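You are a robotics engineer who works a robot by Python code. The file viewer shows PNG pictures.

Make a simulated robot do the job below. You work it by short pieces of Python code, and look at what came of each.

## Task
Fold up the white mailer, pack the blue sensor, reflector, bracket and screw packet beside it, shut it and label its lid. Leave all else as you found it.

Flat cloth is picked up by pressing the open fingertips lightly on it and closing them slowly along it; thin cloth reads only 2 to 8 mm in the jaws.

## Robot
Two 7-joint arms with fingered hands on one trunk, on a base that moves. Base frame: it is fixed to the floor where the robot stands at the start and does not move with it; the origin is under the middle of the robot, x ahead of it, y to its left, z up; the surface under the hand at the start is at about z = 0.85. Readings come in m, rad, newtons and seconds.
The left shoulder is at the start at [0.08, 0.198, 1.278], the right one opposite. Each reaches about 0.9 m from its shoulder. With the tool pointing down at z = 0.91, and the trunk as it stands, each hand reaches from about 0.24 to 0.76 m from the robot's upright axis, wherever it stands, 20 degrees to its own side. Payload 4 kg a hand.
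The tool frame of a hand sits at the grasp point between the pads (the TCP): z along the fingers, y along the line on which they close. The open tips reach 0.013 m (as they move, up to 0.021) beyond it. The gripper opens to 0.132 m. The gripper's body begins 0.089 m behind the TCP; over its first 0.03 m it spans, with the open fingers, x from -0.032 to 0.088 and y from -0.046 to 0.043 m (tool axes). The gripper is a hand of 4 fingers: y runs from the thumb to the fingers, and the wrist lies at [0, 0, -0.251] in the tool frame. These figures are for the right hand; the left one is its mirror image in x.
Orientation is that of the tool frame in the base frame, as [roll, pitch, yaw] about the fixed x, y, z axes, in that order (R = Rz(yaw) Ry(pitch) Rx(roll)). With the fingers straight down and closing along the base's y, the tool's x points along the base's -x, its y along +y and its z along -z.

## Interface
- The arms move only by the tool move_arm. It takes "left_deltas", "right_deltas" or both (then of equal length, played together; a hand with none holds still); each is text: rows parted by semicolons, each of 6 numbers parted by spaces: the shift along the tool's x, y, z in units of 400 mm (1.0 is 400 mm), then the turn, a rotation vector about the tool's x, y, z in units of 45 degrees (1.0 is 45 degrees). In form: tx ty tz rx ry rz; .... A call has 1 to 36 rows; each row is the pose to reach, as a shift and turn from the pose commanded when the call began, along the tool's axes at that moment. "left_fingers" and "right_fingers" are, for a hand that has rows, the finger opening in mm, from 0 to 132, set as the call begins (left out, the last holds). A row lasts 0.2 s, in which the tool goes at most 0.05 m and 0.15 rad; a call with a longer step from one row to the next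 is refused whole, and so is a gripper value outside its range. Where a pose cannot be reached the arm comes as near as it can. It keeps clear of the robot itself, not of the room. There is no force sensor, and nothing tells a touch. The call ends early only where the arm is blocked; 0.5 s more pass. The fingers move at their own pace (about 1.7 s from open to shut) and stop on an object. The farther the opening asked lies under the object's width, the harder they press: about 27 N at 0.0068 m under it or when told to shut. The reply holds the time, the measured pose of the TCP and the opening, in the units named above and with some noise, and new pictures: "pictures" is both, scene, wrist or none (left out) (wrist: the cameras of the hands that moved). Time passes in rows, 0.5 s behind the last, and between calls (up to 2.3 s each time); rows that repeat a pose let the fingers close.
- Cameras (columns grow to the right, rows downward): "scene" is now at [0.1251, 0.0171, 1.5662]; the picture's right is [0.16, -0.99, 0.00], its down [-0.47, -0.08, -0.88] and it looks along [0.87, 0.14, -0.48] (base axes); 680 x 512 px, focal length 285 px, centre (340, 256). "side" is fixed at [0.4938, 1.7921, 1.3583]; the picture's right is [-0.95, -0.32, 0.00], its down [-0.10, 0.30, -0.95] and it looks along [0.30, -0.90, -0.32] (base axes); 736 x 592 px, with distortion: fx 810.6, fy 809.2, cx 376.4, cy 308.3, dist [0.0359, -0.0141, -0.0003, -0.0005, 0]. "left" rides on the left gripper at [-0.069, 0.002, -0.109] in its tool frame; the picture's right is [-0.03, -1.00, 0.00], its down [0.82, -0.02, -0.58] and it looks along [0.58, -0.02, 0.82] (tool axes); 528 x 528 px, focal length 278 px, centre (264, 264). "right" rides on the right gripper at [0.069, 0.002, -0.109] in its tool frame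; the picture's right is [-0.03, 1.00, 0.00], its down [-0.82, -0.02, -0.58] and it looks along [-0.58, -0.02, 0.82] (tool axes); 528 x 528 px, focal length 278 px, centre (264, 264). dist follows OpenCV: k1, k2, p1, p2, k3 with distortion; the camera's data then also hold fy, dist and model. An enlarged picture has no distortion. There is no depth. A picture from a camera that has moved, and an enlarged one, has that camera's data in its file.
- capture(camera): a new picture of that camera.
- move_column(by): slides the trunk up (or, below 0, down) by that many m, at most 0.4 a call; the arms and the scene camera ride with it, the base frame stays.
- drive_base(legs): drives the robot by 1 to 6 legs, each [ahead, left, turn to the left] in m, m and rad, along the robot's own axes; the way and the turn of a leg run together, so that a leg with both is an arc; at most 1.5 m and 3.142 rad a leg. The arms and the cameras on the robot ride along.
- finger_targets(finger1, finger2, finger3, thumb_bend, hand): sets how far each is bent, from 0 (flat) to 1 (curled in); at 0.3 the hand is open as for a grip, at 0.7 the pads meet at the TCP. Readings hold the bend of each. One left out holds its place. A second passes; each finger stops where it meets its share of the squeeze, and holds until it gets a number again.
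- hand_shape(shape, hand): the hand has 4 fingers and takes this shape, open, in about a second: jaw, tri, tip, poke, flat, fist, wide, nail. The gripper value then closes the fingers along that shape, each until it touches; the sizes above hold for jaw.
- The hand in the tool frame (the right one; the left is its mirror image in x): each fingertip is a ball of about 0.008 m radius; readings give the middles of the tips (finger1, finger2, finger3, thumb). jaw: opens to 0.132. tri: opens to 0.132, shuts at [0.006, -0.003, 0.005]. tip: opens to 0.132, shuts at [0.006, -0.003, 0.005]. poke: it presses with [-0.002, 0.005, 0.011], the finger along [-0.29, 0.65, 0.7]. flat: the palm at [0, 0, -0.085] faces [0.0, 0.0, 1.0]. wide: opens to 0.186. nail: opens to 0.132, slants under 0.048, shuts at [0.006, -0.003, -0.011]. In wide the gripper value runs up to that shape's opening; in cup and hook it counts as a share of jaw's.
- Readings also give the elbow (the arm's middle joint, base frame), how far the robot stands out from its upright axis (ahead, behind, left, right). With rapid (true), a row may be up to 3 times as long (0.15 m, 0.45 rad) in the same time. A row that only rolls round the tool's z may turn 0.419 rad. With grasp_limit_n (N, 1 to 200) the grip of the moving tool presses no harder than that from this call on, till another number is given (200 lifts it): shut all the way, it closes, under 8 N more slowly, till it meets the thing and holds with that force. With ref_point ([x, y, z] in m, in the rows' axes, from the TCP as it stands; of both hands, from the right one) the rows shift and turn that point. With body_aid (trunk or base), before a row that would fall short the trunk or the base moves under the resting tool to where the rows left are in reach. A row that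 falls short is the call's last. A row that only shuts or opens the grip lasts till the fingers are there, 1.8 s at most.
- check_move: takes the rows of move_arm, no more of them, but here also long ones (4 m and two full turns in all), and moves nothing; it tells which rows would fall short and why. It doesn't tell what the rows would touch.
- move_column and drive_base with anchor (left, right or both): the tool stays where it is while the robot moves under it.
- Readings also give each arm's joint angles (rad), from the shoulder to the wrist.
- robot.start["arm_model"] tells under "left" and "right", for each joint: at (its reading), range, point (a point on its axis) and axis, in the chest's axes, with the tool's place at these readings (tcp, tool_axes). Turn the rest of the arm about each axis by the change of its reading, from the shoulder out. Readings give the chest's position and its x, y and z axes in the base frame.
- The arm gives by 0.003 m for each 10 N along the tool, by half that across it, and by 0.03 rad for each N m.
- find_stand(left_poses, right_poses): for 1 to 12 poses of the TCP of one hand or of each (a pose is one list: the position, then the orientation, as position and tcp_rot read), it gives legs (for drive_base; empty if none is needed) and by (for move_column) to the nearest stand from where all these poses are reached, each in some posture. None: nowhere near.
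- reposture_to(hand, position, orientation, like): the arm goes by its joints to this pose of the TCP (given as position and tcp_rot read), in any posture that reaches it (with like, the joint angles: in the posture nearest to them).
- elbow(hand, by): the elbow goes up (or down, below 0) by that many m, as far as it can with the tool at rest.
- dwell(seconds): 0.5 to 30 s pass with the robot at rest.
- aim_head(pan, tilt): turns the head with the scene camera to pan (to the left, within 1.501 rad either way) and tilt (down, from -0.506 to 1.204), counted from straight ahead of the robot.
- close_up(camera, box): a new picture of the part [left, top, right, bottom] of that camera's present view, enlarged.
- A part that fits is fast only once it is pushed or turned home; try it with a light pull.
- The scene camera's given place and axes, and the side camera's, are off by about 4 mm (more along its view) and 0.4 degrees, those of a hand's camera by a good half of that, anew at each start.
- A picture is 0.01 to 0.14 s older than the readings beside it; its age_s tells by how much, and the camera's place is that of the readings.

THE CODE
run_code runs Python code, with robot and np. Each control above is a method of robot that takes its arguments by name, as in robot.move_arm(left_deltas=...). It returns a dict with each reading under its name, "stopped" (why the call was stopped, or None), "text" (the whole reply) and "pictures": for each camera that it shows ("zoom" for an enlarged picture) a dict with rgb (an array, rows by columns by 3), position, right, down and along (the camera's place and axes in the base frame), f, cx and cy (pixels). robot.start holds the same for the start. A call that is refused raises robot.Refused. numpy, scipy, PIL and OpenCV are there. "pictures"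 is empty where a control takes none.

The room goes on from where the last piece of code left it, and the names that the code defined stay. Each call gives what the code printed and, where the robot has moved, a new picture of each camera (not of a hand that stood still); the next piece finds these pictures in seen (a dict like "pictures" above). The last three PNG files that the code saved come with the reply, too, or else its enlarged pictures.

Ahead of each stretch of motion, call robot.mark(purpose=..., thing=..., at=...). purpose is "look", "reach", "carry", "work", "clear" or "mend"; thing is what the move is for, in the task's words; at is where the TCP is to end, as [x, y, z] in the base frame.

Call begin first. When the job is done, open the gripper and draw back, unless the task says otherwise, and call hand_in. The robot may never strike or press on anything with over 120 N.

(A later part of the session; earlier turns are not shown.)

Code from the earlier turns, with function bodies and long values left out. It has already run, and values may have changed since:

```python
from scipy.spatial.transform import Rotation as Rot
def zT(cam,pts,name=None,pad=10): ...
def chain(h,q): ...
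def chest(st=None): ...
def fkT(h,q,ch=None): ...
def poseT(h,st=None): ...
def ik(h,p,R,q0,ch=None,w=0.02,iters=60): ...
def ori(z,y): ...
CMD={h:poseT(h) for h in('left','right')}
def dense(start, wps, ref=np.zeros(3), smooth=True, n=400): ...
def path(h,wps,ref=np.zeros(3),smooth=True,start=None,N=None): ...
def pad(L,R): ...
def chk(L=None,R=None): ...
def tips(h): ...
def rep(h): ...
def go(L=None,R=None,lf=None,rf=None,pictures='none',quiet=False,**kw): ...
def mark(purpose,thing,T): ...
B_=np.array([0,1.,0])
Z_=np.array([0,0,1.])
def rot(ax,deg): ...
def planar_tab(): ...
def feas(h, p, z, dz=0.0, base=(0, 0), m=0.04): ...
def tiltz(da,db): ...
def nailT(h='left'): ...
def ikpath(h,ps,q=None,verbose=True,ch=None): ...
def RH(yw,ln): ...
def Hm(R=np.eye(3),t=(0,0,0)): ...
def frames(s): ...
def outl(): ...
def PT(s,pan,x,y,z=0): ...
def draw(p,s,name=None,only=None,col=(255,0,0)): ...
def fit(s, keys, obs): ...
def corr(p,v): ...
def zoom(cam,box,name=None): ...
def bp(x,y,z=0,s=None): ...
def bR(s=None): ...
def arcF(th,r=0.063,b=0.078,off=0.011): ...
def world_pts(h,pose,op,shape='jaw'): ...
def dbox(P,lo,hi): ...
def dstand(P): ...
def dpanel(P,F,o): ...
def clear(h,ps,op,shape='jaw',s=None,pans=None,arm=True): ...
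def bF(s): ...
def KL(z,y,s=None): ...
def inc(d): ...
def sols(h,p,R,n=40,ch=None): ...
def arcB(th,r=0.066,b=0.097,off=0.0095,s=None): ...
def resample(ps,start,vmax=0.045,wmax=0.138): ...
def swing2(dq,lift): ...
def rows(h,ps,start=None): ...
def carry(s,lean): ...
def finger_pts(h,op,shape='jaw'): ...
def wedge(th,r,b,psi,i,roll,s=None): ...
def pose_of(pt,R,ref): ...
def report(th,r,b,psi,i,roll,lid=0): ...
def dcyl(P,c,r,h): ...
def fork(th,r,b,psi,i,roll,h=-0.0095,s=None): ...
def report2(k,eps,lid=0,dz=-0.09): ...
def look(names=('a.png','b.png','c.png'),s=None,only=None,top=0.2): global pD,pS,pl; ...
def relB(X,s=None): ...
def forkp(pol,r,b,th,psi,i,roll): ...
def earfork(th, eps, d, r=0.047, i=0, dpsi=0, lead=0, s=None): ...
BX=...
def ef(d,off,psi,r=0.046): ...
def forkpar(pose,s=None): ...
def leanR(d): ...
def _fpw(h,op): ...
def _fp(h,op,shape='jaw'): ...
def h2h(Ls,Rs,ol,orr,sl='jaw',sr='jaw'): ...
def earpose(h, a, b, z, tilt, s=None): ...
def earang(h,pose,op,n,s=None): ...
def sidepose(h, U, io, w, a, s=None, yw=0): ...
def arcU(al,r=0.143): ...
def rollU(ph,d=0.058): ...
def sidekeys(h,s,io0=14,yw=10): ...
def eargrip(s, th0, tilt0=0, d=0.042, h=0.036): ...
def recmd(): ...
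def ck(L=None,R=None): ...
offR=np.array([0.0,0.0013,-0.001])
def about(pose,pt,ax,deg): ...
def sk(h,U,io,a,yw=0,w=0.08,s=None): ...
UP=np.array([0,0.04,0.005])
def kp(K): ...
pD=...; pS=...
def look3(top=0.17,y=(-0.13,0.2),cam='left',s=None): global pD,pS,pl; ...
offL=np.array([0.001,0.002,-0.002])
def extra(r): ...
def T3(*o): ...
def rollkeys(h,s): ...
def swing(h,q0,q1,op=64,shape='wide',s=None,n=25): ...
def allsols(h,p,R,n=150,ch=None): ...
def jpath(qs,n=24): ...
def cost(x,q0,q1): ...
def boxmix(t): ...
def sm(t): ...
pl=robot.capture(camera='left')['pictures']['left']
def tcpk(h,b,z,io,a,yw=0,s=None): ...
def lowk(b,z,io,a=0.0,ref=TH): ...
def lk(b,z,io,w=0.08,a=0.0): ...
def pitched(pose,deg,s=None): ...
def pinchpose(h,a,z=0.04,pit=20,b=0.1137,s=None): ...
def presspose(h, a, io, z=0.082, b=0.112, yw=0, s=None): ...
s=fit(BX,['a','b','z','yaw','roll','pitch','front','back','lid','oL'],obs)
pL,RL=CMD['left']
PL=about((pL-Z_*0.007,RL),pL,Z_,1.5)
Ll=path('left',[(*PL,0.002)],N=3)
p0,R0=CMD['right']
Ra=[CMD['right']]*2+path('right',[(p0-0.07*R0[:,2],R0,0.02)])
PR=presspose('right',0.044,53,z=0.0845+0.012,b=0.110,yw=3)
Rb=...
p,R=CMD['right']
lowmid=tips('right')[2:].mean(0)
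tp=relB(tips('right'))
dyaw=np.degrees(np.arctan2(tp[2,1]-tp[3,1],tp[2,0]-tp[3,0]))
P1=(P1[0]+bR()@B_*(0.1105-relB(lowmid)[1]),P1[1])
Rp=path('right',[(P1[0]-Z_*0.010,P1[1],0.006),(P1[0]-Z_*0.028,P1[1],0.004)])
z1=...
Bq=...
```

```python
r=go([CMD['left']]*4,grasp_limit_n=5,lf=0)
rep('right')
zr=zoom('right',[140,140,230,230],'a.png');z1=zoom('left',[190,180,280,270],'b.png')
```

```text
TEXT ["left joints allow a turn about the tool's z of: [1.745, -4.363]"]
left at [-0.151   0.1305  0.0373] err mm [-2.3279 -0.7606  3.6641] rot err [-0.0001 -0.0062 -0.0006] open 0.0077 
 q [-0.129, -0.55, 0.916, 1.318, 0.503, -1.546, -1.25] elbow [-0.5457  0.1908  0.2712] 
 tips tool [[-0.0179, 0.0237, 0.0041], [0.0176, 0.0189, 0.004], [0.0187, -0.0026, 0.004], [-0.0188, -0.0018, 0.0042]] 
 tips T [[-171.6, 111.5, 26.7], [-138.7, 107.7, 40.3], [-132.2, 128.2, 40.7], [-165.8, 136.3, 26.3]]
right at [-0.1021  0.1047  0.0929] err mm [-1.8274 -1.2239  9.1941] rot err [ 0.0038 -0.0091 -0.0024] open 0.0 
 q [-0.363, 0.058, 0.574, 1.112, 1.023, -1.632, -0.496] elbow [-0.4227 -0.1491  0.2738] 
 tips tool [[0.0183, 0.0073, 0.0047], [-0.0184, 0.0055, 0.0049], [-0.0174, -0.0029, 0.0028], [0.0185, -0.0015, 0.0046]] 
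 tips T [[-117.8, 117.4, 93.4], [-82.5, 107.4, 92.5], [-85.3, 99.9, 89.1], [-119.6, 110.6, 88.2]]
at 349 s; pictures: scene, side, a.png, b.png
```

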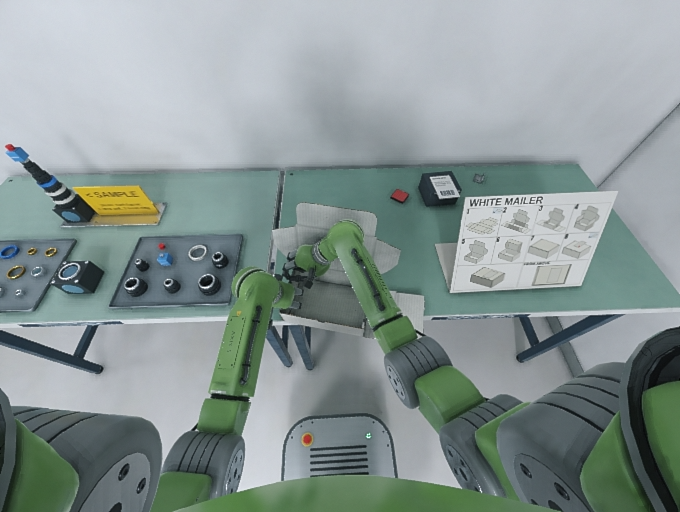

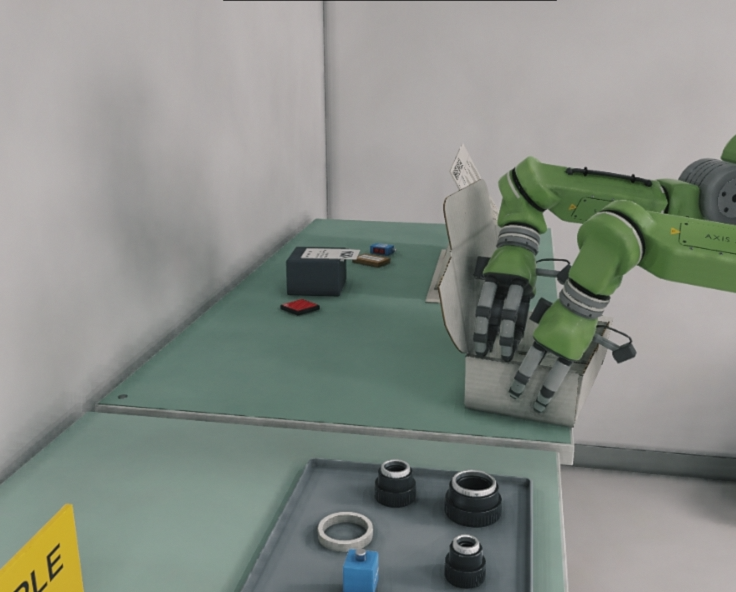

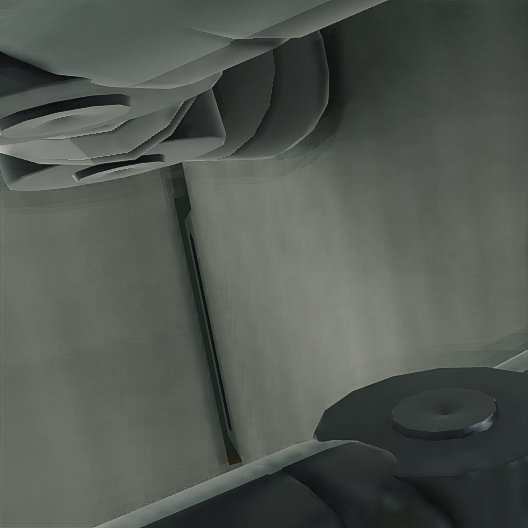

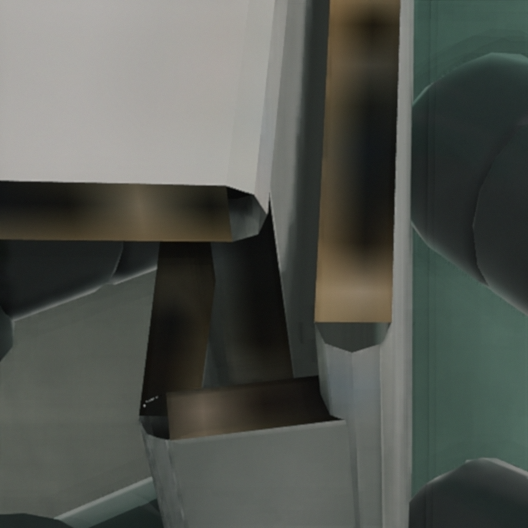

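```python
p,R=CMD['right']
r=go(None,path('right',[(p-Z_*0.006,R,0.002)]))
zr=zoom('right',[140,140,230,230],'a.png');z1=zoom('left',[190,180,280,270],'b.png');rep('left')
```

```text
TEXT ["right joints allow a turn about the tool's z of: [3.665, -2.443]"]
right at [-0.1023  0.1058  0.092 ] err mm [-2.0423 -0.0733 14.2941] rot err [ 0.0086 -0.0103  0.0006] open 0.0 
 q [-0.36, 0.063, 0.567, 1.103, 1.026, -1.621, -0.51] elbow [-0.4265 -0.1514  0.2749] 
 tips tool [[0.0182, 0.0087, 0.0051], [-0.0182, 0.0065, 0.0051], [-0.0181, -0.0012, 0.001], [0.0196, 0.0002, 0.0027]] 
 tips T [[-117.6, 119.8, 93.1], [-82.7, 109.6, 92.1], [-84.8, 101.3, 90.6], [-120.9, 112.2, 89.8]]
left at [-0.1514  0.1303  0.0373] err mm [-2.6729 -1.0075  3.6641] rot err [-0.0001 -0.0062 -0.0006] open 0.008 
 q [-0.129, -0.546, 0.916, 1.314, 0.503, -1.545, -1.25] elbow [-0.5457  0.1908  0.2712] 
 tips tool [[-0.0179, 0.0237, 0.0041], [0.0176, 0.0189, 0.004], [0.0187, -0.0026, 0.004], [-0.0188, -0.0018, 0.0042]] 
 tips T [[-171.9, 111.2, 26.7], [-139.0, 107.4, 40.3], [-132.5, 127.9, 40.7], [-166.1, 136.1, 26.3]]
at 350 s; pictures: scene, side, a.png, b.png
```

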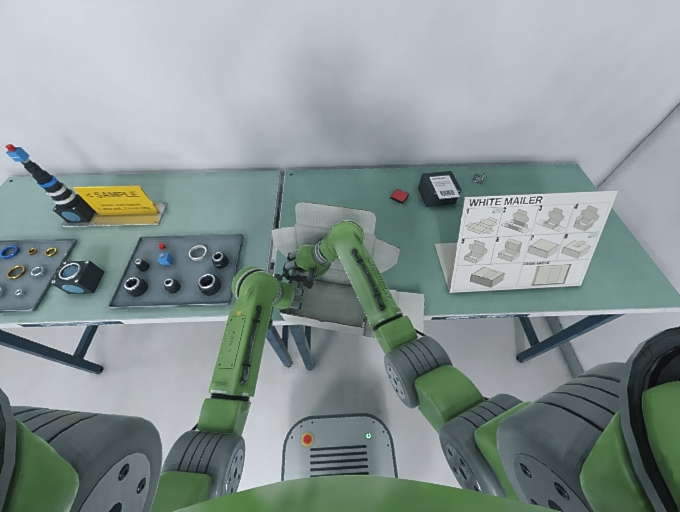

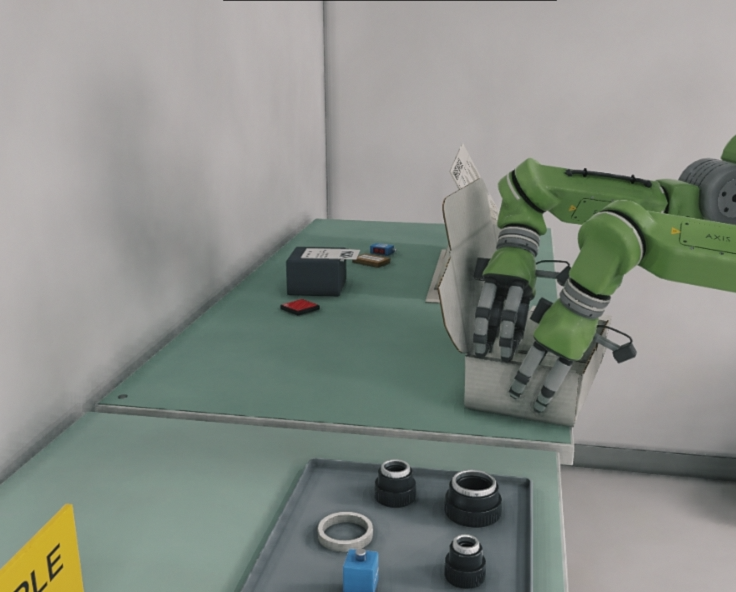

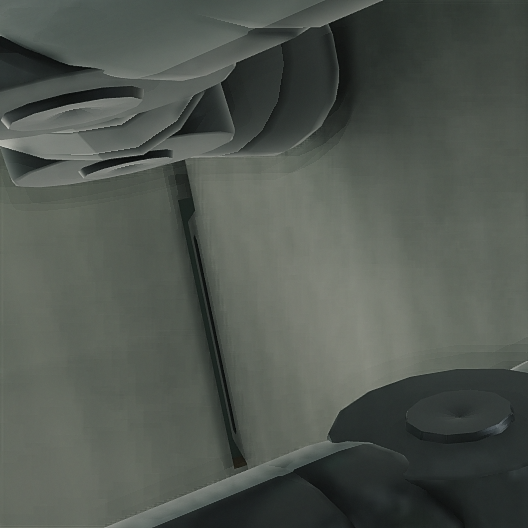

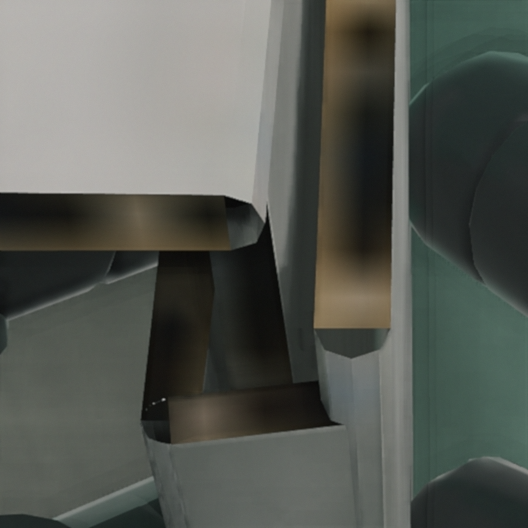

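```python
pL,RL=CMD['left'];p,R=CMD['right']
Ll=[CMD['left']]+path('left',[(pL+RL[:,1]*0.007+Z_*0.002,RL,0.003)],N=3)
Rr=[CMD['right']]*3+path('right',[(p+Z_*0.028,R,0.005)])
mark('clear','white mailer: check that the left tabs hold',Rr[-1][0])
r=go(Ll,Rr,lf=28)
zr=zoom('right',[130,130,250,250],'a.png');z1=zoom('left',[190,180,310,300],'b.png');zT('side',[bp(x,0.117,z) for x in(-0.09,0.09) for z in(0,0.11)],'c.png')
```

```text
TEXT ["left joints allow a turn about the tool's z of: [1.745, -4.189]", "right joints allow a turn about the tool's z of: [3.665, -2.618]"]
left at [-0.1533  0.1246  0.0385] err mm [-2.8242  0.0999  2.8641] rot err [-0.0016 -0.0038  0.0026] open 0.028 
 q [-0.155, -0.559, 0.923, 1.325, 0.496, -1.55, -1.222] elbow [-0.5477  0.1955  0.2759] 
 tips tool [[-0.0182, 0.0216, 0.0039], [0.0182, 0.0222, 0.0055], [0.0193, -0.0216, 0.0047], [-0.0177, -0.0214, 0.0052]] 
 tips T [[-173.7, 107.6, 28.0], [-140.6, 98.3, 40.3], [-128.8, 140.5, 41.4], [-161.8, 149.0, 27.0]]
right at [-0.1005  0.1061  0.1077] err mm [-0.2672  0.241   1.9941] rot err [-0.0011  0.0003  0.0005] open 0.0 
 q [-0.365, 0.045, 0.616, 1.124, 1.04, -1.689, -0.445] elbow [-0.4228 -0.1487  0.2802] 
 tips tool [[0.0183, 0.0077, 0.0054], [-0.0182, 0.0065, 0.0051], [-0.0181, -0.0012, 0.001], [0.0187, -0.0012, 0.0043]] 
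 tips T [[-116.1, 119.6, 108.0], [-80.9, 109.9, 107.5], [-83.0, 101.5, 106.2], [-118.3, 112.1, 103.5]]
at 353 s; pictures: scene, right, left, side, a.png, b.png, c.png
```

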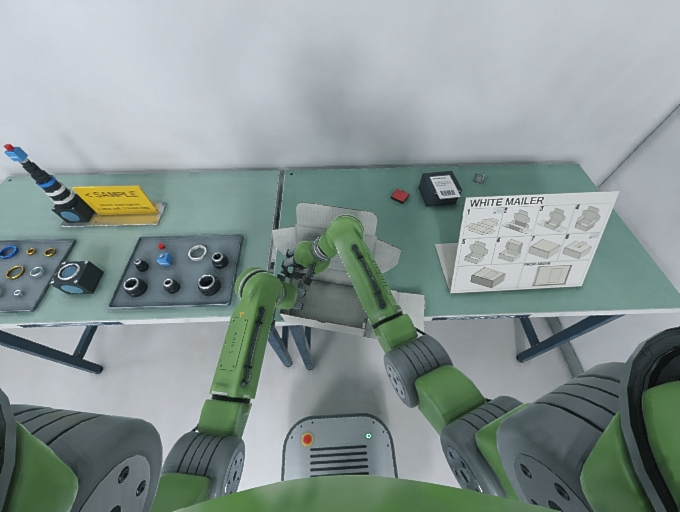

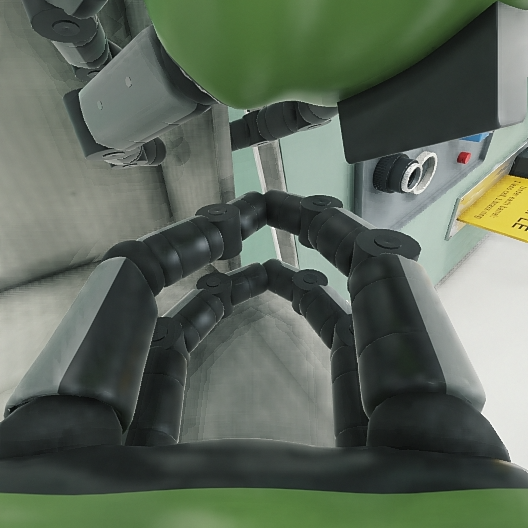

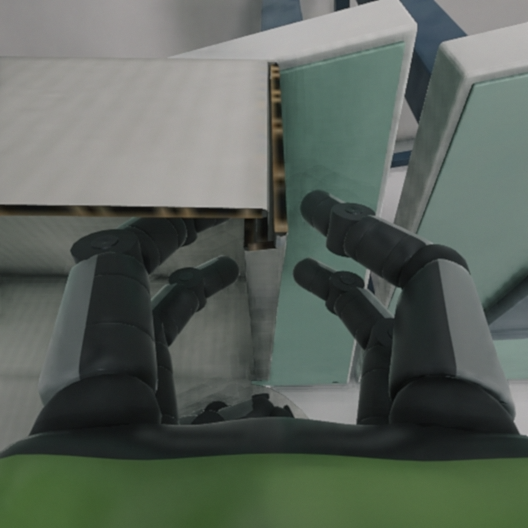

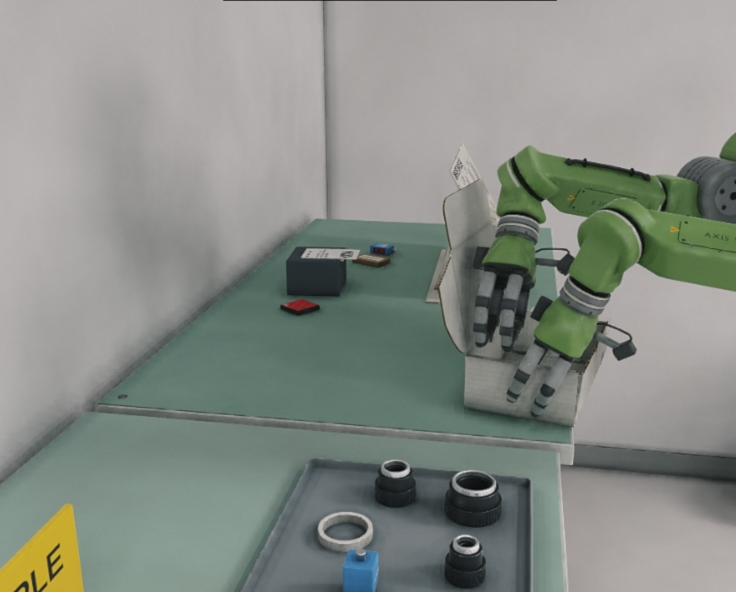

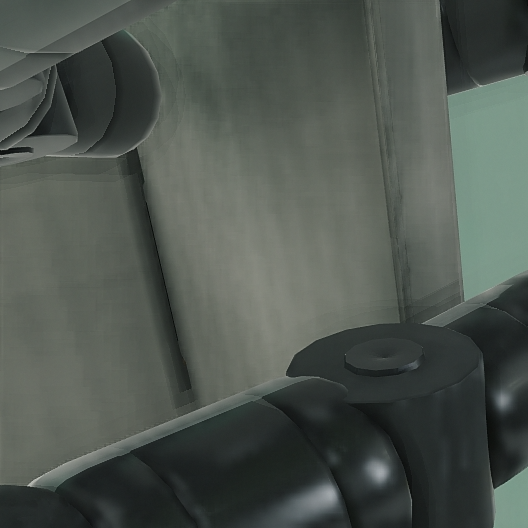

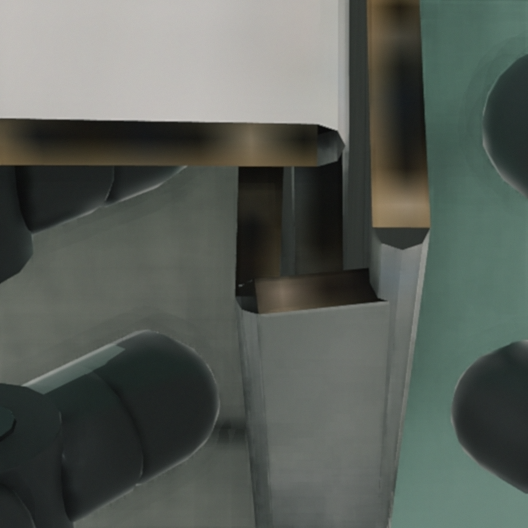

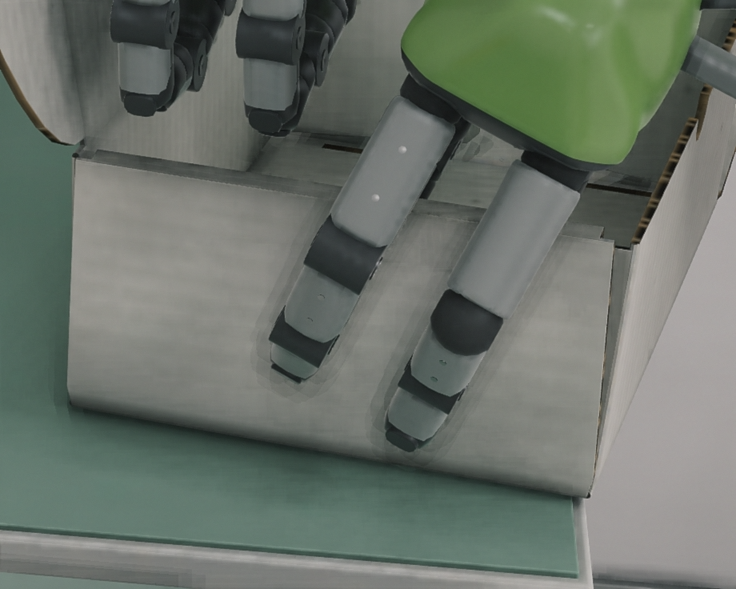

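```python
y1=zT('scene',[bp(x,y,z) for x in(-0.1,0.09) for y in(-0.29,0.13) for z in(0,0.09)],'a.png')
y2=zT('side',[bp(x,y,z) for x in(-0.11,0.12) for y in(-0.29,0.13) for z in(0,0.12)],'b.png')
```

```text
at 353 s; pictures: a.png, b.png
```

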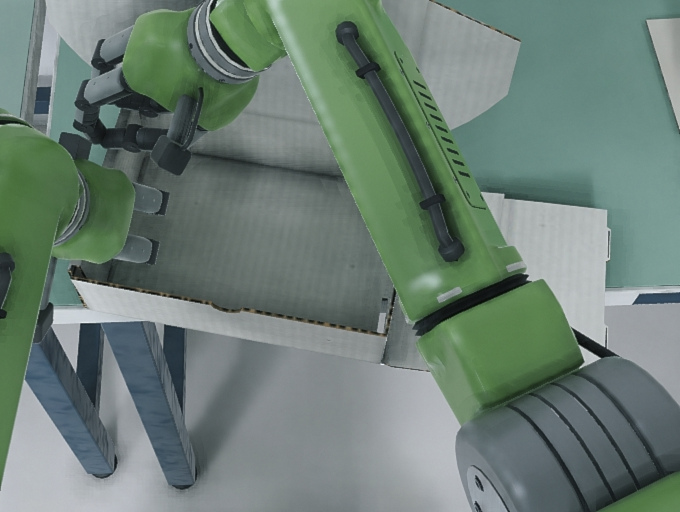

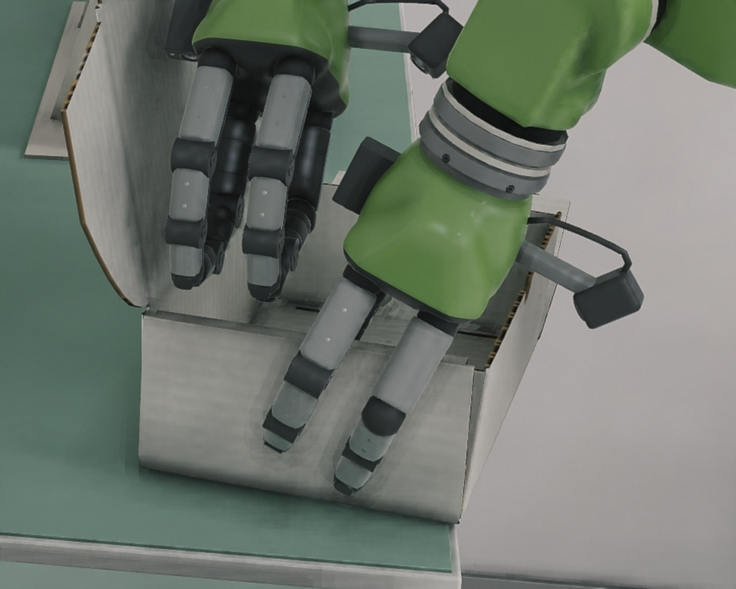

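```python
obs=[(y1,606,210,'iR',0.078,0.0705),(y1,504,193,'oR',0.079,0.078),(y1,384,365,'oR',0,-0.078,0),(y1,386,334,'front',0.0777,0.115,0),(y1,72,277,'front',0.0777,-0.115,0),
(y2,458,523,'oL',0,0.078,-0.0015),(y2,138,463,'oL',0,-0.078,-0.0015),(y2,142,315,'oL',0.079,-0.078,-0.0015),(y2,474,366,'oL',0.079,0.078,-0.0015),(y2,486,371,'front',0.0777,-0.115,0),(y2,570,201,'iR',0.078,-0.0705),(y2,558,214,'front',0.0777,0.115,0),(y2,146,308,'back',0.0777,0.115,0),(y2,64,112,'fL',0.07,-0.118,0),(y1,520,41,'fR',0.07,0.118)]
s=fit(dict(BX,gL=84,iL=96),['a','b','yaw','front','back','lid','oL','oR'],obs)
BX.update(s);BX['a']+=0.002;BX['b']-=0.002
draw(y1,s,'a.png');draw(y2,s,'b.png')
def floorhold(h,b=0.024,a=0.0,z=0.011-0.005,s=None,lean=3):
    g=1 if h=='left' else -1;R=sidepose(h,(0,0),90+lean,0,a,s)[1]
    return bp(a,g*b,z,s)-R@np.array([0,0.078,0.004])+(offL if h=='left' else offR),R
FH=floorhold('left');print(relB(FH[0]),FH[1][:,1])
Ll=[CMD['left']]*3+path('left',[(FH[0]+Z_*0.022,FH[1],0.004),(*FH,0.006)])
p,R=CMD['right']
K=[(*sk('right',(0.30,0.002),18,-0.04,6),0.025),(*sk('right',(0.266,0.008),18,-0.04,6),0.015)]
Rr=path('right',[(*tcpk('right',-0.04,0.135,52,0.03),0.035),(*tcpk('right',0.16,0.14,42,0.0,2),0.045),(*tcpk('right',0.31,0.09,28,-0.03,5),0.045),(*tcpk('right',0.335,0.01,20,-0.04,6),0.04)])
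Rr+=path('right',kp(K),ref=UP,start=Rr[-1])
K2=[(*sk('right',arcU(24),20,-0.036,6),0.02),(*sk('right',arcU(46),26,-0.025,4),0.025),(*sk('right',arcU(70),34,-0.012,2),0.025),(*sk('right',(0.125,0.146),39,-0.012,0),0.02)]
R2=path('right',kp(K2),ref=UP,start=Rr[-1])
print(len(Ll),len(Rr),len(R2))
clear('right',Rr[:-2],0.064,s=BX);clear('right',R2,0.064,s=BX,pans=['front','back','lid','fR','eFR','eBR']);clear('left',Ll[3:],[min(0.14,0.075+0.016*i) for i in range(len(Ll)-3)],s=BX);h2h(Ll,Rr,0.1,0.03);ck(Ll,Rr+R2)
```

```text
{'a': -0.1686, 'b': 0.008, 'yaw': -13.7651, 'front': 85.2913, 'back': 88.8322, 'lid': -10.7125, 'oL': 89.0467, 'oR': 7.0462} res mm [2.3 1.3 2.1 0.1 0.6 1.3 0.9 0.3 0.1 1.8 0.4 1.3 3.  1.  1.2]
[0.0005 0.1039 0.0121] [-0.2376 -0.9699 -0.0523]
12 18 10
right ik err 0.0002 {'back': '18@0', 'lid': '16@0', 'tuck': '21@0', 'fL': '27@0', 'eBR': '30@4', 'iR': '17@15'}
right ik err 0.0 {'table': '24@3'}
left ik err 0.0001 {'table': '-2@8', 'base': '-5@8', 'front': '23@0', 'eFL': '18@8', 'eBL': '18@8', 'oL': '9@8', 'gL': '9@8', 'iL': '14@8'}
hand to hand 18 @ 0
28 rows: every row is in reach
at 353 s; pictures: scene, side, a.png, b.png
```

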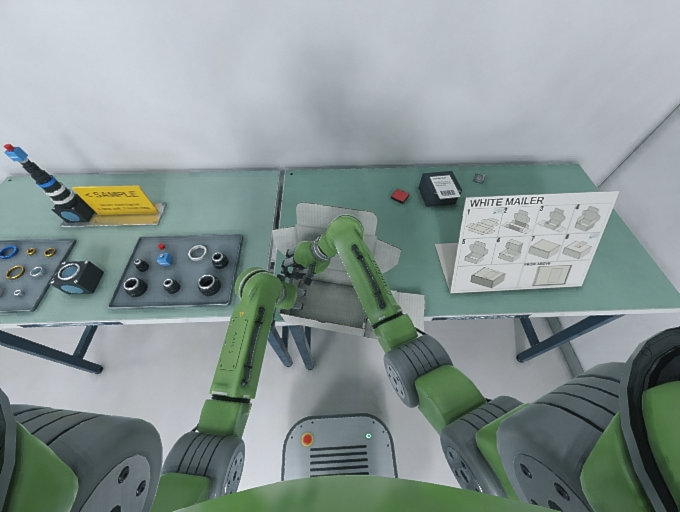

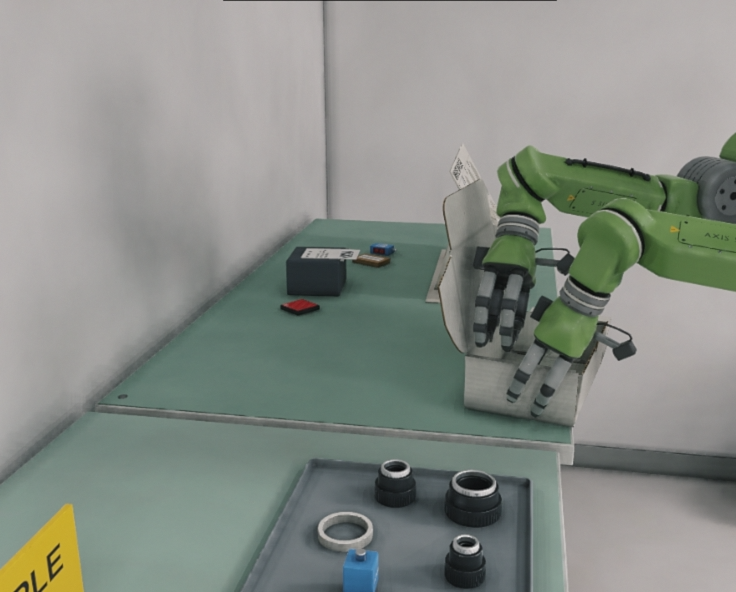

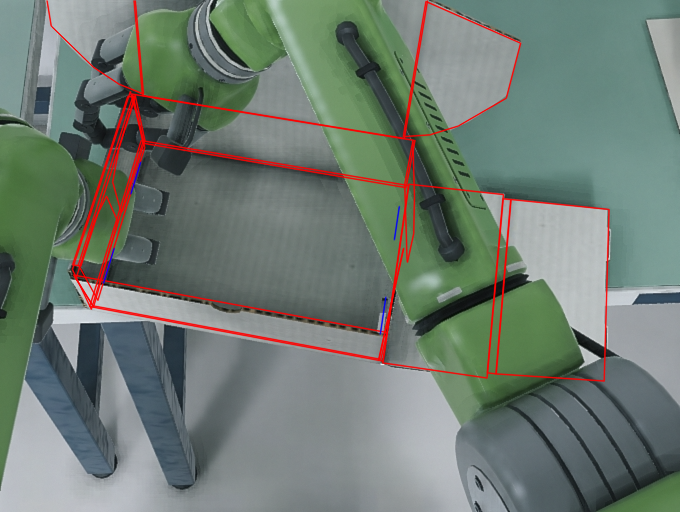

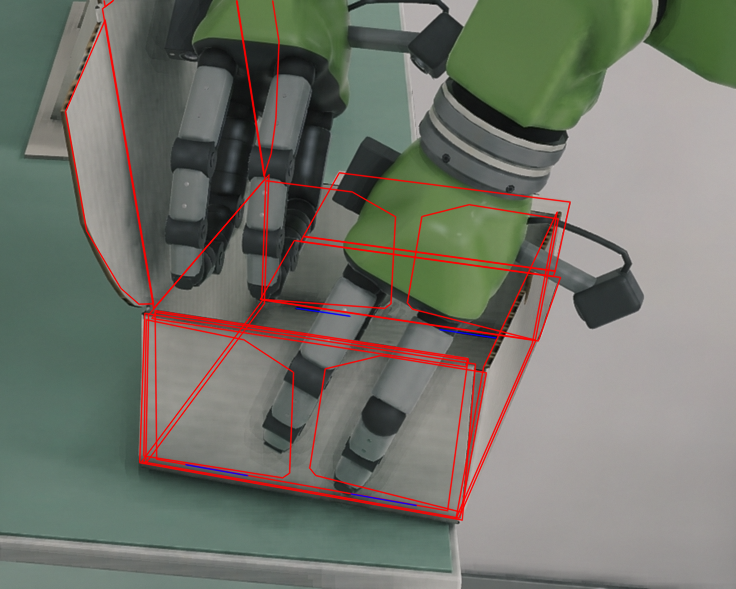

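```python
mark('work','white mailer: right side wall',R2[-1][0])
r=go(Ll,Rr+R2,lf=140,rf=64,grasp_limit_n=200)
BX.update(oR=88,gR=5,iR=5)
look3(top=0.17,y=(-0.2,0.13),cam='right');print(relB(tips('left')),relB(tips('right')))
```

```text
TEXT ["left joints allow a turn about the tool's z of: [2.094, -4.014]", "right joints allow a turn about the tool's z of: [2.618, -2.443]"]
left at [-0.1431  0.1034  0.0169] err mm [-1.7077 -3.3726  4.8233] rot err [-0.0056 -0.0027 -0.0008] open 0.1396 
 q [-0.246, -0.161, 0.899, 0.874, 0.595, -1.963, -0.923] elbow [-0.4421  0.166   0.2931] 
 tips tool [[-0.0174, 0.0779, 0.0037], [0.0182, 0.0781, 0.0033], [0.0181, -0.0781, 0.003], [-0.0187, -0.0782, 0.0025]] 
 tips T [[-178.5, 32.1, 9.4], [-144.0, 23.4, 10.0], [-106.9, 174.9, 17.7], [-142.6, 183.8, 18.0]]
right at [-0.2169 -0.1414  0.1192] err mm [-1.9633 -1.8697  2.1392] rot err [ 0.0005 -0.0042  0.0046] open 0.0644 
 q [0.424, -0.574, 0.993, 1.267, 1.702, -2.239, -0.801] elbow [-0.5423 -0.2047  0.2794] 
 tips tool [[0.0185, 0.0398, 0.0047], [-0.0178, 0.0402, 0.0046], [-0.0175, -0.0403, 0.005], [0.0183, -0.0402, 0.0053]] 
 tips T [[-228.3, -109.2, 147.1], [-193.0, -117.5, 147.7], [-204.8, -166.3, 84.8], [-239.5, -157.7, 84.5]]
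[[-0.0178  0.0226  0.0094]
 [ 0.0178  0.0223  0.01  ]
 [ 0.0178  0.1783  0.0177]
 [-0.019   0.1784  0.018 ]] [[-0.0325 -0.1265  0.1471]
 [ 0.0038 -0.1262  0.1477]
 [ 0.004  -0.1764  0.0848]
 [-0.0318 -0.1763  0.0845]]
at 359 s; pictures: scene, right, left, side, a.png, b.png, c.png
```

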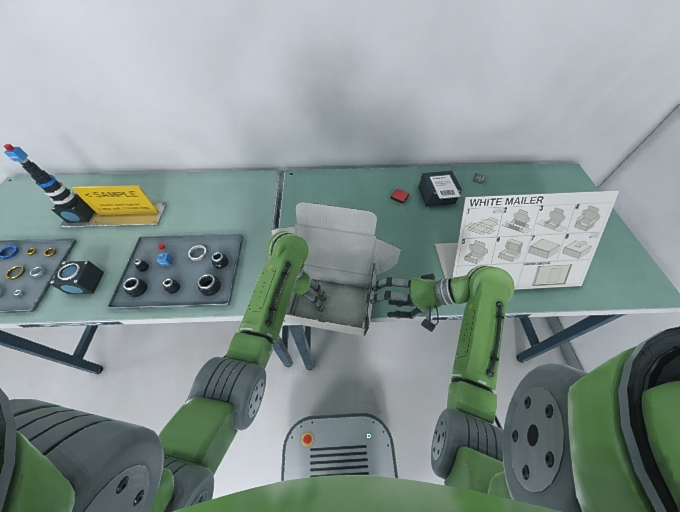

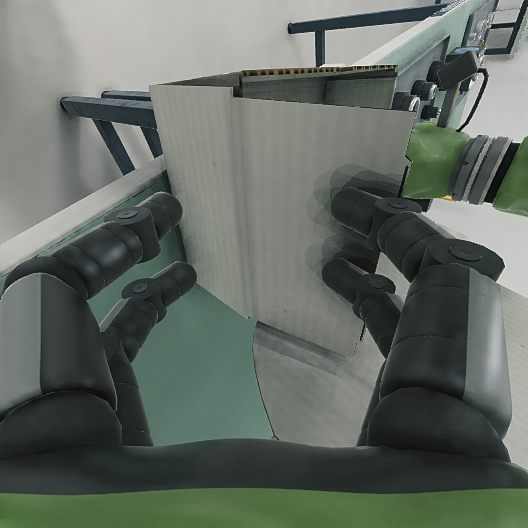

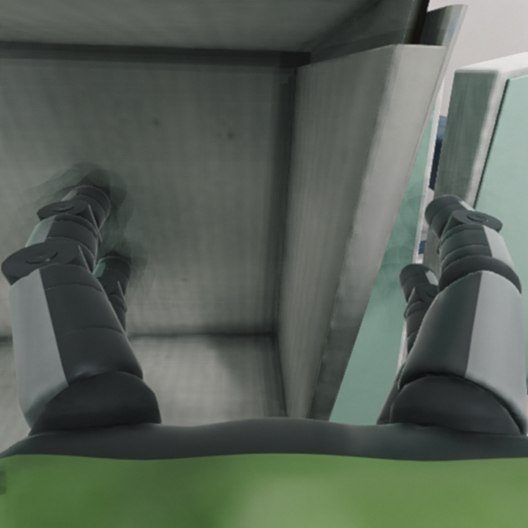

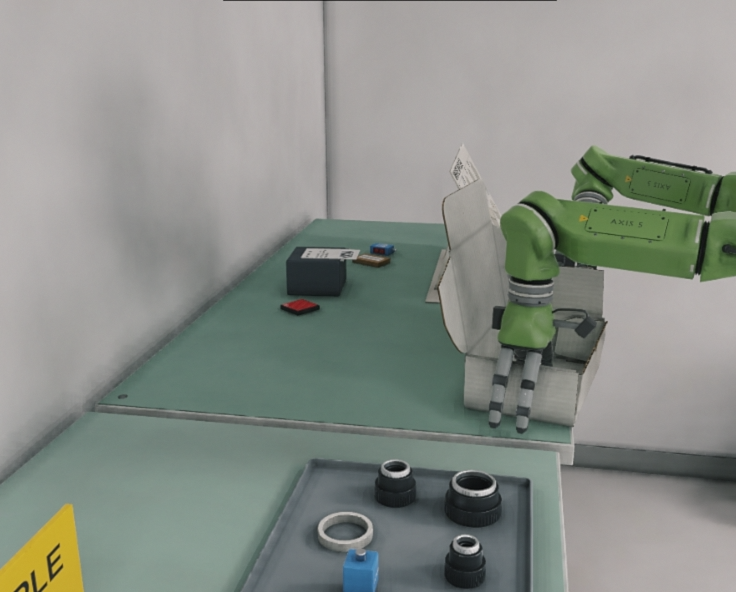

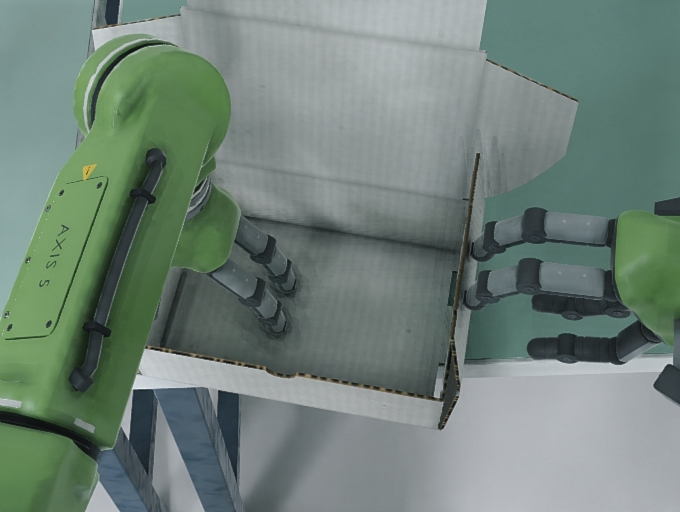

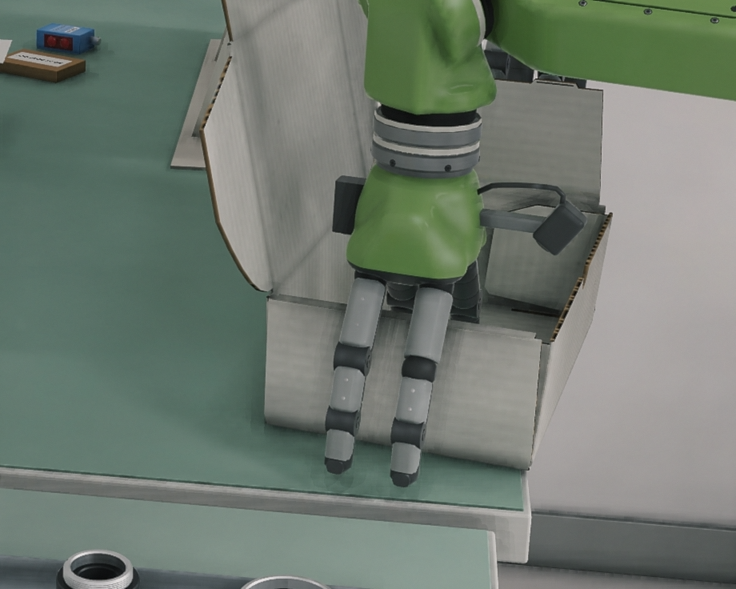

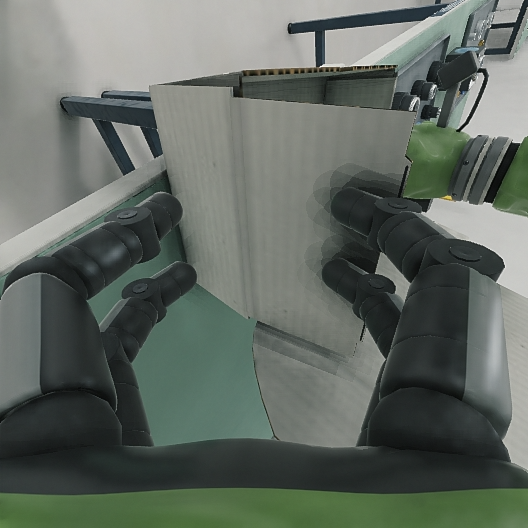

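```python
obs=[(pl,150,86,'oR',0,-0.078,-0.0015),(pl,233,86,'oR',0.079,-0.078,-0.0015),(pl,249,318,'oR',0.079,0.078,-0.0015),(pl,415,112,'iR',0.078,-0.0705,-0.0015),(pl,354,357,'iR',0.078,0.0705,-0.0015),(pl,243,72,'front',0.0777,0.115,0),(pl,397,68,'front',0.0777,-0.115,0),
(pS,441,429,'oR',0,-0.078,0),(pS,440,401,'front',0.0777,0.115,0),(pD,529,470,'oL',0,0.078,-0.0015),(pD,264,423,'oL',0,-0.078,-0.0015),(pD,603,89,'iR',0.078,-0.0705),(pD,612,214,'front',0.0777,0.115,0)]
s=fit(BX,['a','b','yaw','oR','iR'],obs);sr=fit(s,['a','b'],obs[:7])
BX.update(s);BX.update(a=(s['a']+sr['a'])/2,b=sr['b'])
A0=-0.013
K=[(*sk('right',(0.085,0.152),39,A0),0.015),(*sk('right',(0.066,0.13),48,A0),0.013),(*sk('right',rollU(78,.06),56,A0),0.013),(*pitched(sk('right',rollU(102,.06),73,A0),5),0.012),(*pitched(sk('right',(0.0505,0.048),90,A0),14),0.012)]
Rr=path('right',kp(K),ref=UP)
clear('right',Rr,0.064,s=BX,pans=['front','back','lid','fR','base']);h2h([CMD['left']],Rr,0.14,0.064)
if ck(None,Rr):
    mark('work','white mailer: roll the right inner wall in',Rr[-1][0])
    r=go(None,Rr);BX.update(oR=90,gR=64,iR=64,eBR=90,eFR=90)
    look3(top=0.12,y=(-0.16,0.1),cam='right');print(relB(tips('left')),relB(tips('right')))
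```

```text
{'a': -0.1658, 'b': 0.0048, 'yaw': -13.8243, 'oR': 82.0271, 'iR': 13.0468} res mm [4.2 2.9 2.6 6.4 3.5 3.1 5.6 2.5 5.5 3.1 3.7 3.1 3.5]
{'a': -0.1646, 'b': 0.0039} res mm [2.3 3.  4.  5.6 4.2 2.5 3.6]
right ik err 0.0001 {'front': '30@11'}
hand to hand 58 @ 11
12 rows: every row is in reach
TEXT ["right joints allow a turn about the tool's z of: [3.316, -2.793]"]
right at [-0.2028 -0.0816  0.0541] err mm [-2.2047 -2.2673  2.2485] rot err [-0.0002  0.0014 -0.0045] open 0.0517 
 q [-0.428, -0.525, 0.929, 1.375, 0.476, -1.932, -0.288] elbow [-0.5404 -0.1953  0.2728] 
 tips tool [[0.0179, 0.035, 0.0057], [-0.0179, 0.0349, 0.0052], [-0.0179, -0.0335, 0.005], [0.0179, -0.0328, 0.0049]] 
 tips T [[-209.9, -43.7, 44.2], [-176.3, -52.2, 53.3], [-193.0, -118.6, 53.6], [-226.5, -109.4, 45.1]]
[[-0.0207  0.0252  0.0098]
 [ 0.0149  0.0249  0.0103]
 [ 0.0149  0.1809  0.0175]
 [-0.0219  0.1811  0.0179]] [[-0.032  -0.0569  0.0442]
 [ 0.0027 -0.0572  0.0533]
 [ 0.0023 -0.1255  0.0536]
 [-0.0325 -0.1247  0.0451]]
at 363 s; pictures: scene, right, side, a.png, b.png, c.png
```

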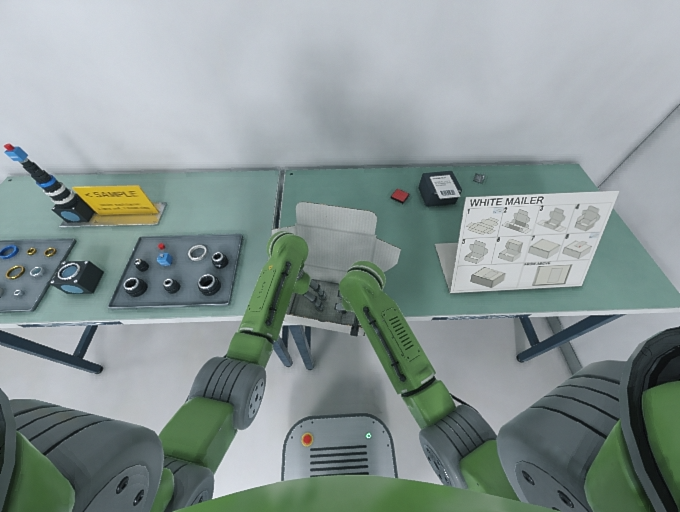

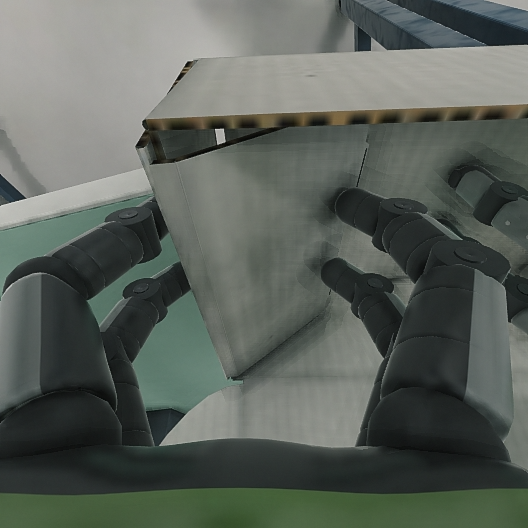

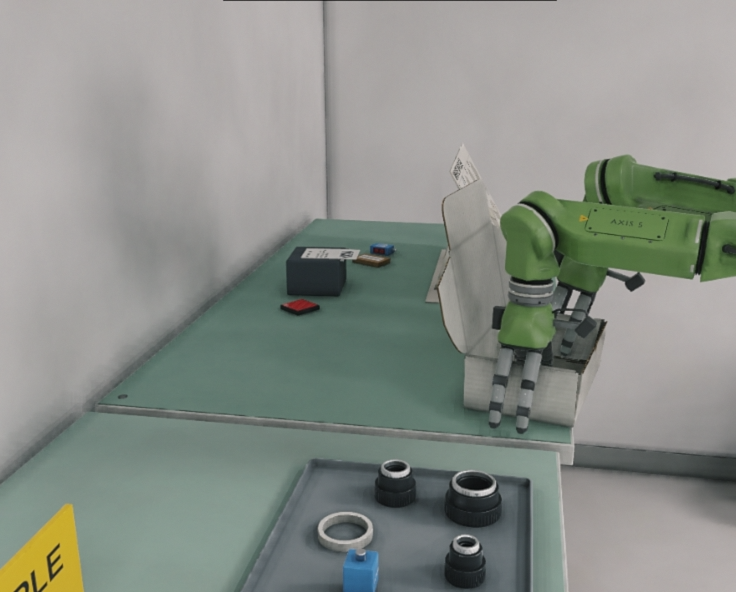

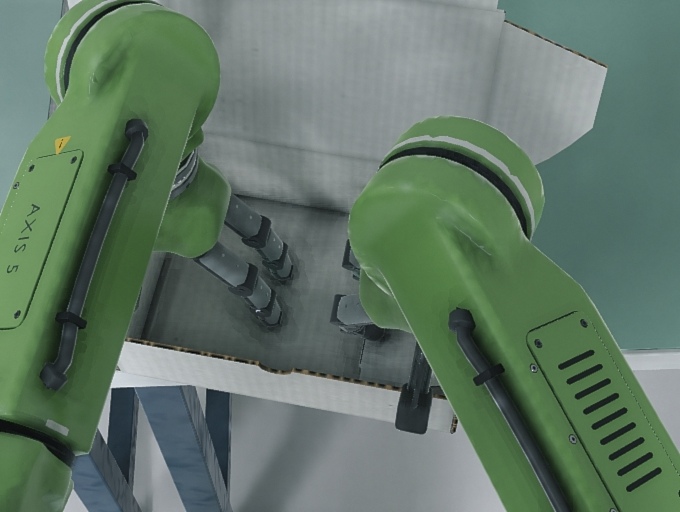

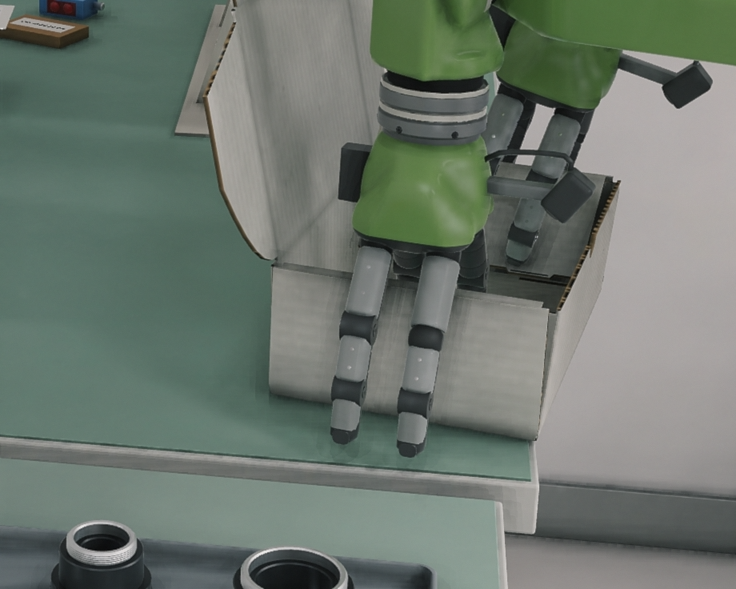

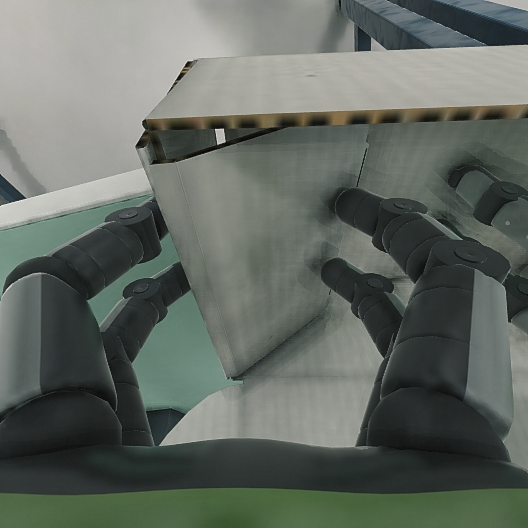

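```python
PR=pinchpose('right',-0.016,z=0.039,pit=22,b=0.1155)
Rr=path('right',[(*PR,0.005)],N=5)+[PR]*5
if ck(None,Rr):
    mark('work','white mailer: press the right inner wall against the ears',PR[0])
    r=go(None,Rr,rf=0,grasp_limit_n=15)
    BX.update(gR=68,iR=112)
    look3(top=0.12,y=(-0.16,0.1),cam='right');print(relB(tips('left')),relB(tips('right')));zoom('right',[210,170,330,290],'c.png')
```

```text
10 rows: every row is in reach
TEXT ["right joints allow a turn about the tool's z of: [3.316, -2.618]"]
right at [-0.2122 -0.1046  0.0432] err mm [-2.0687 -1.9423  0.5641] rot err [-0.0019  0.0025 -0.0023] open 0.0241 
 q [-0.445, -0.639, 0.848, 1.517, 0.283, -1.717, -0.361] elbow [-0.5819 -0.2119  0.2647] 
 tips tool [[0.0185, 0.0431, 0.0051], [-0.0179, 0.0349, 0.0052], [-0.0176, -0.0085, 0.0036], [0.0181, -0.0081, 0.0039]] 
 tips T [[-216.7, -59.2, 31.5], [-185.8, -75.2, 45.0], [-197.1, -117.1, 46.4], [-229.1, -108.8, 32.9]]
[[-0.0198  0.0251  0.0097]
 [ 0.0162  0.0249  0.0095]
 [ 0.0163  0.1799  0.0171]
 [-0.0205  0.1799  0.0174]] [[-0.0349 -0.0735  0.0315]
 [-0.0011 -0.0818  0.045 ]
 [-0.0021 -0.1252  0.0464]
 [-0.0351 -0.1247  0.0329]]
at 366 s; pictures: scene, right, side, a.png, b.png, c.png
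```

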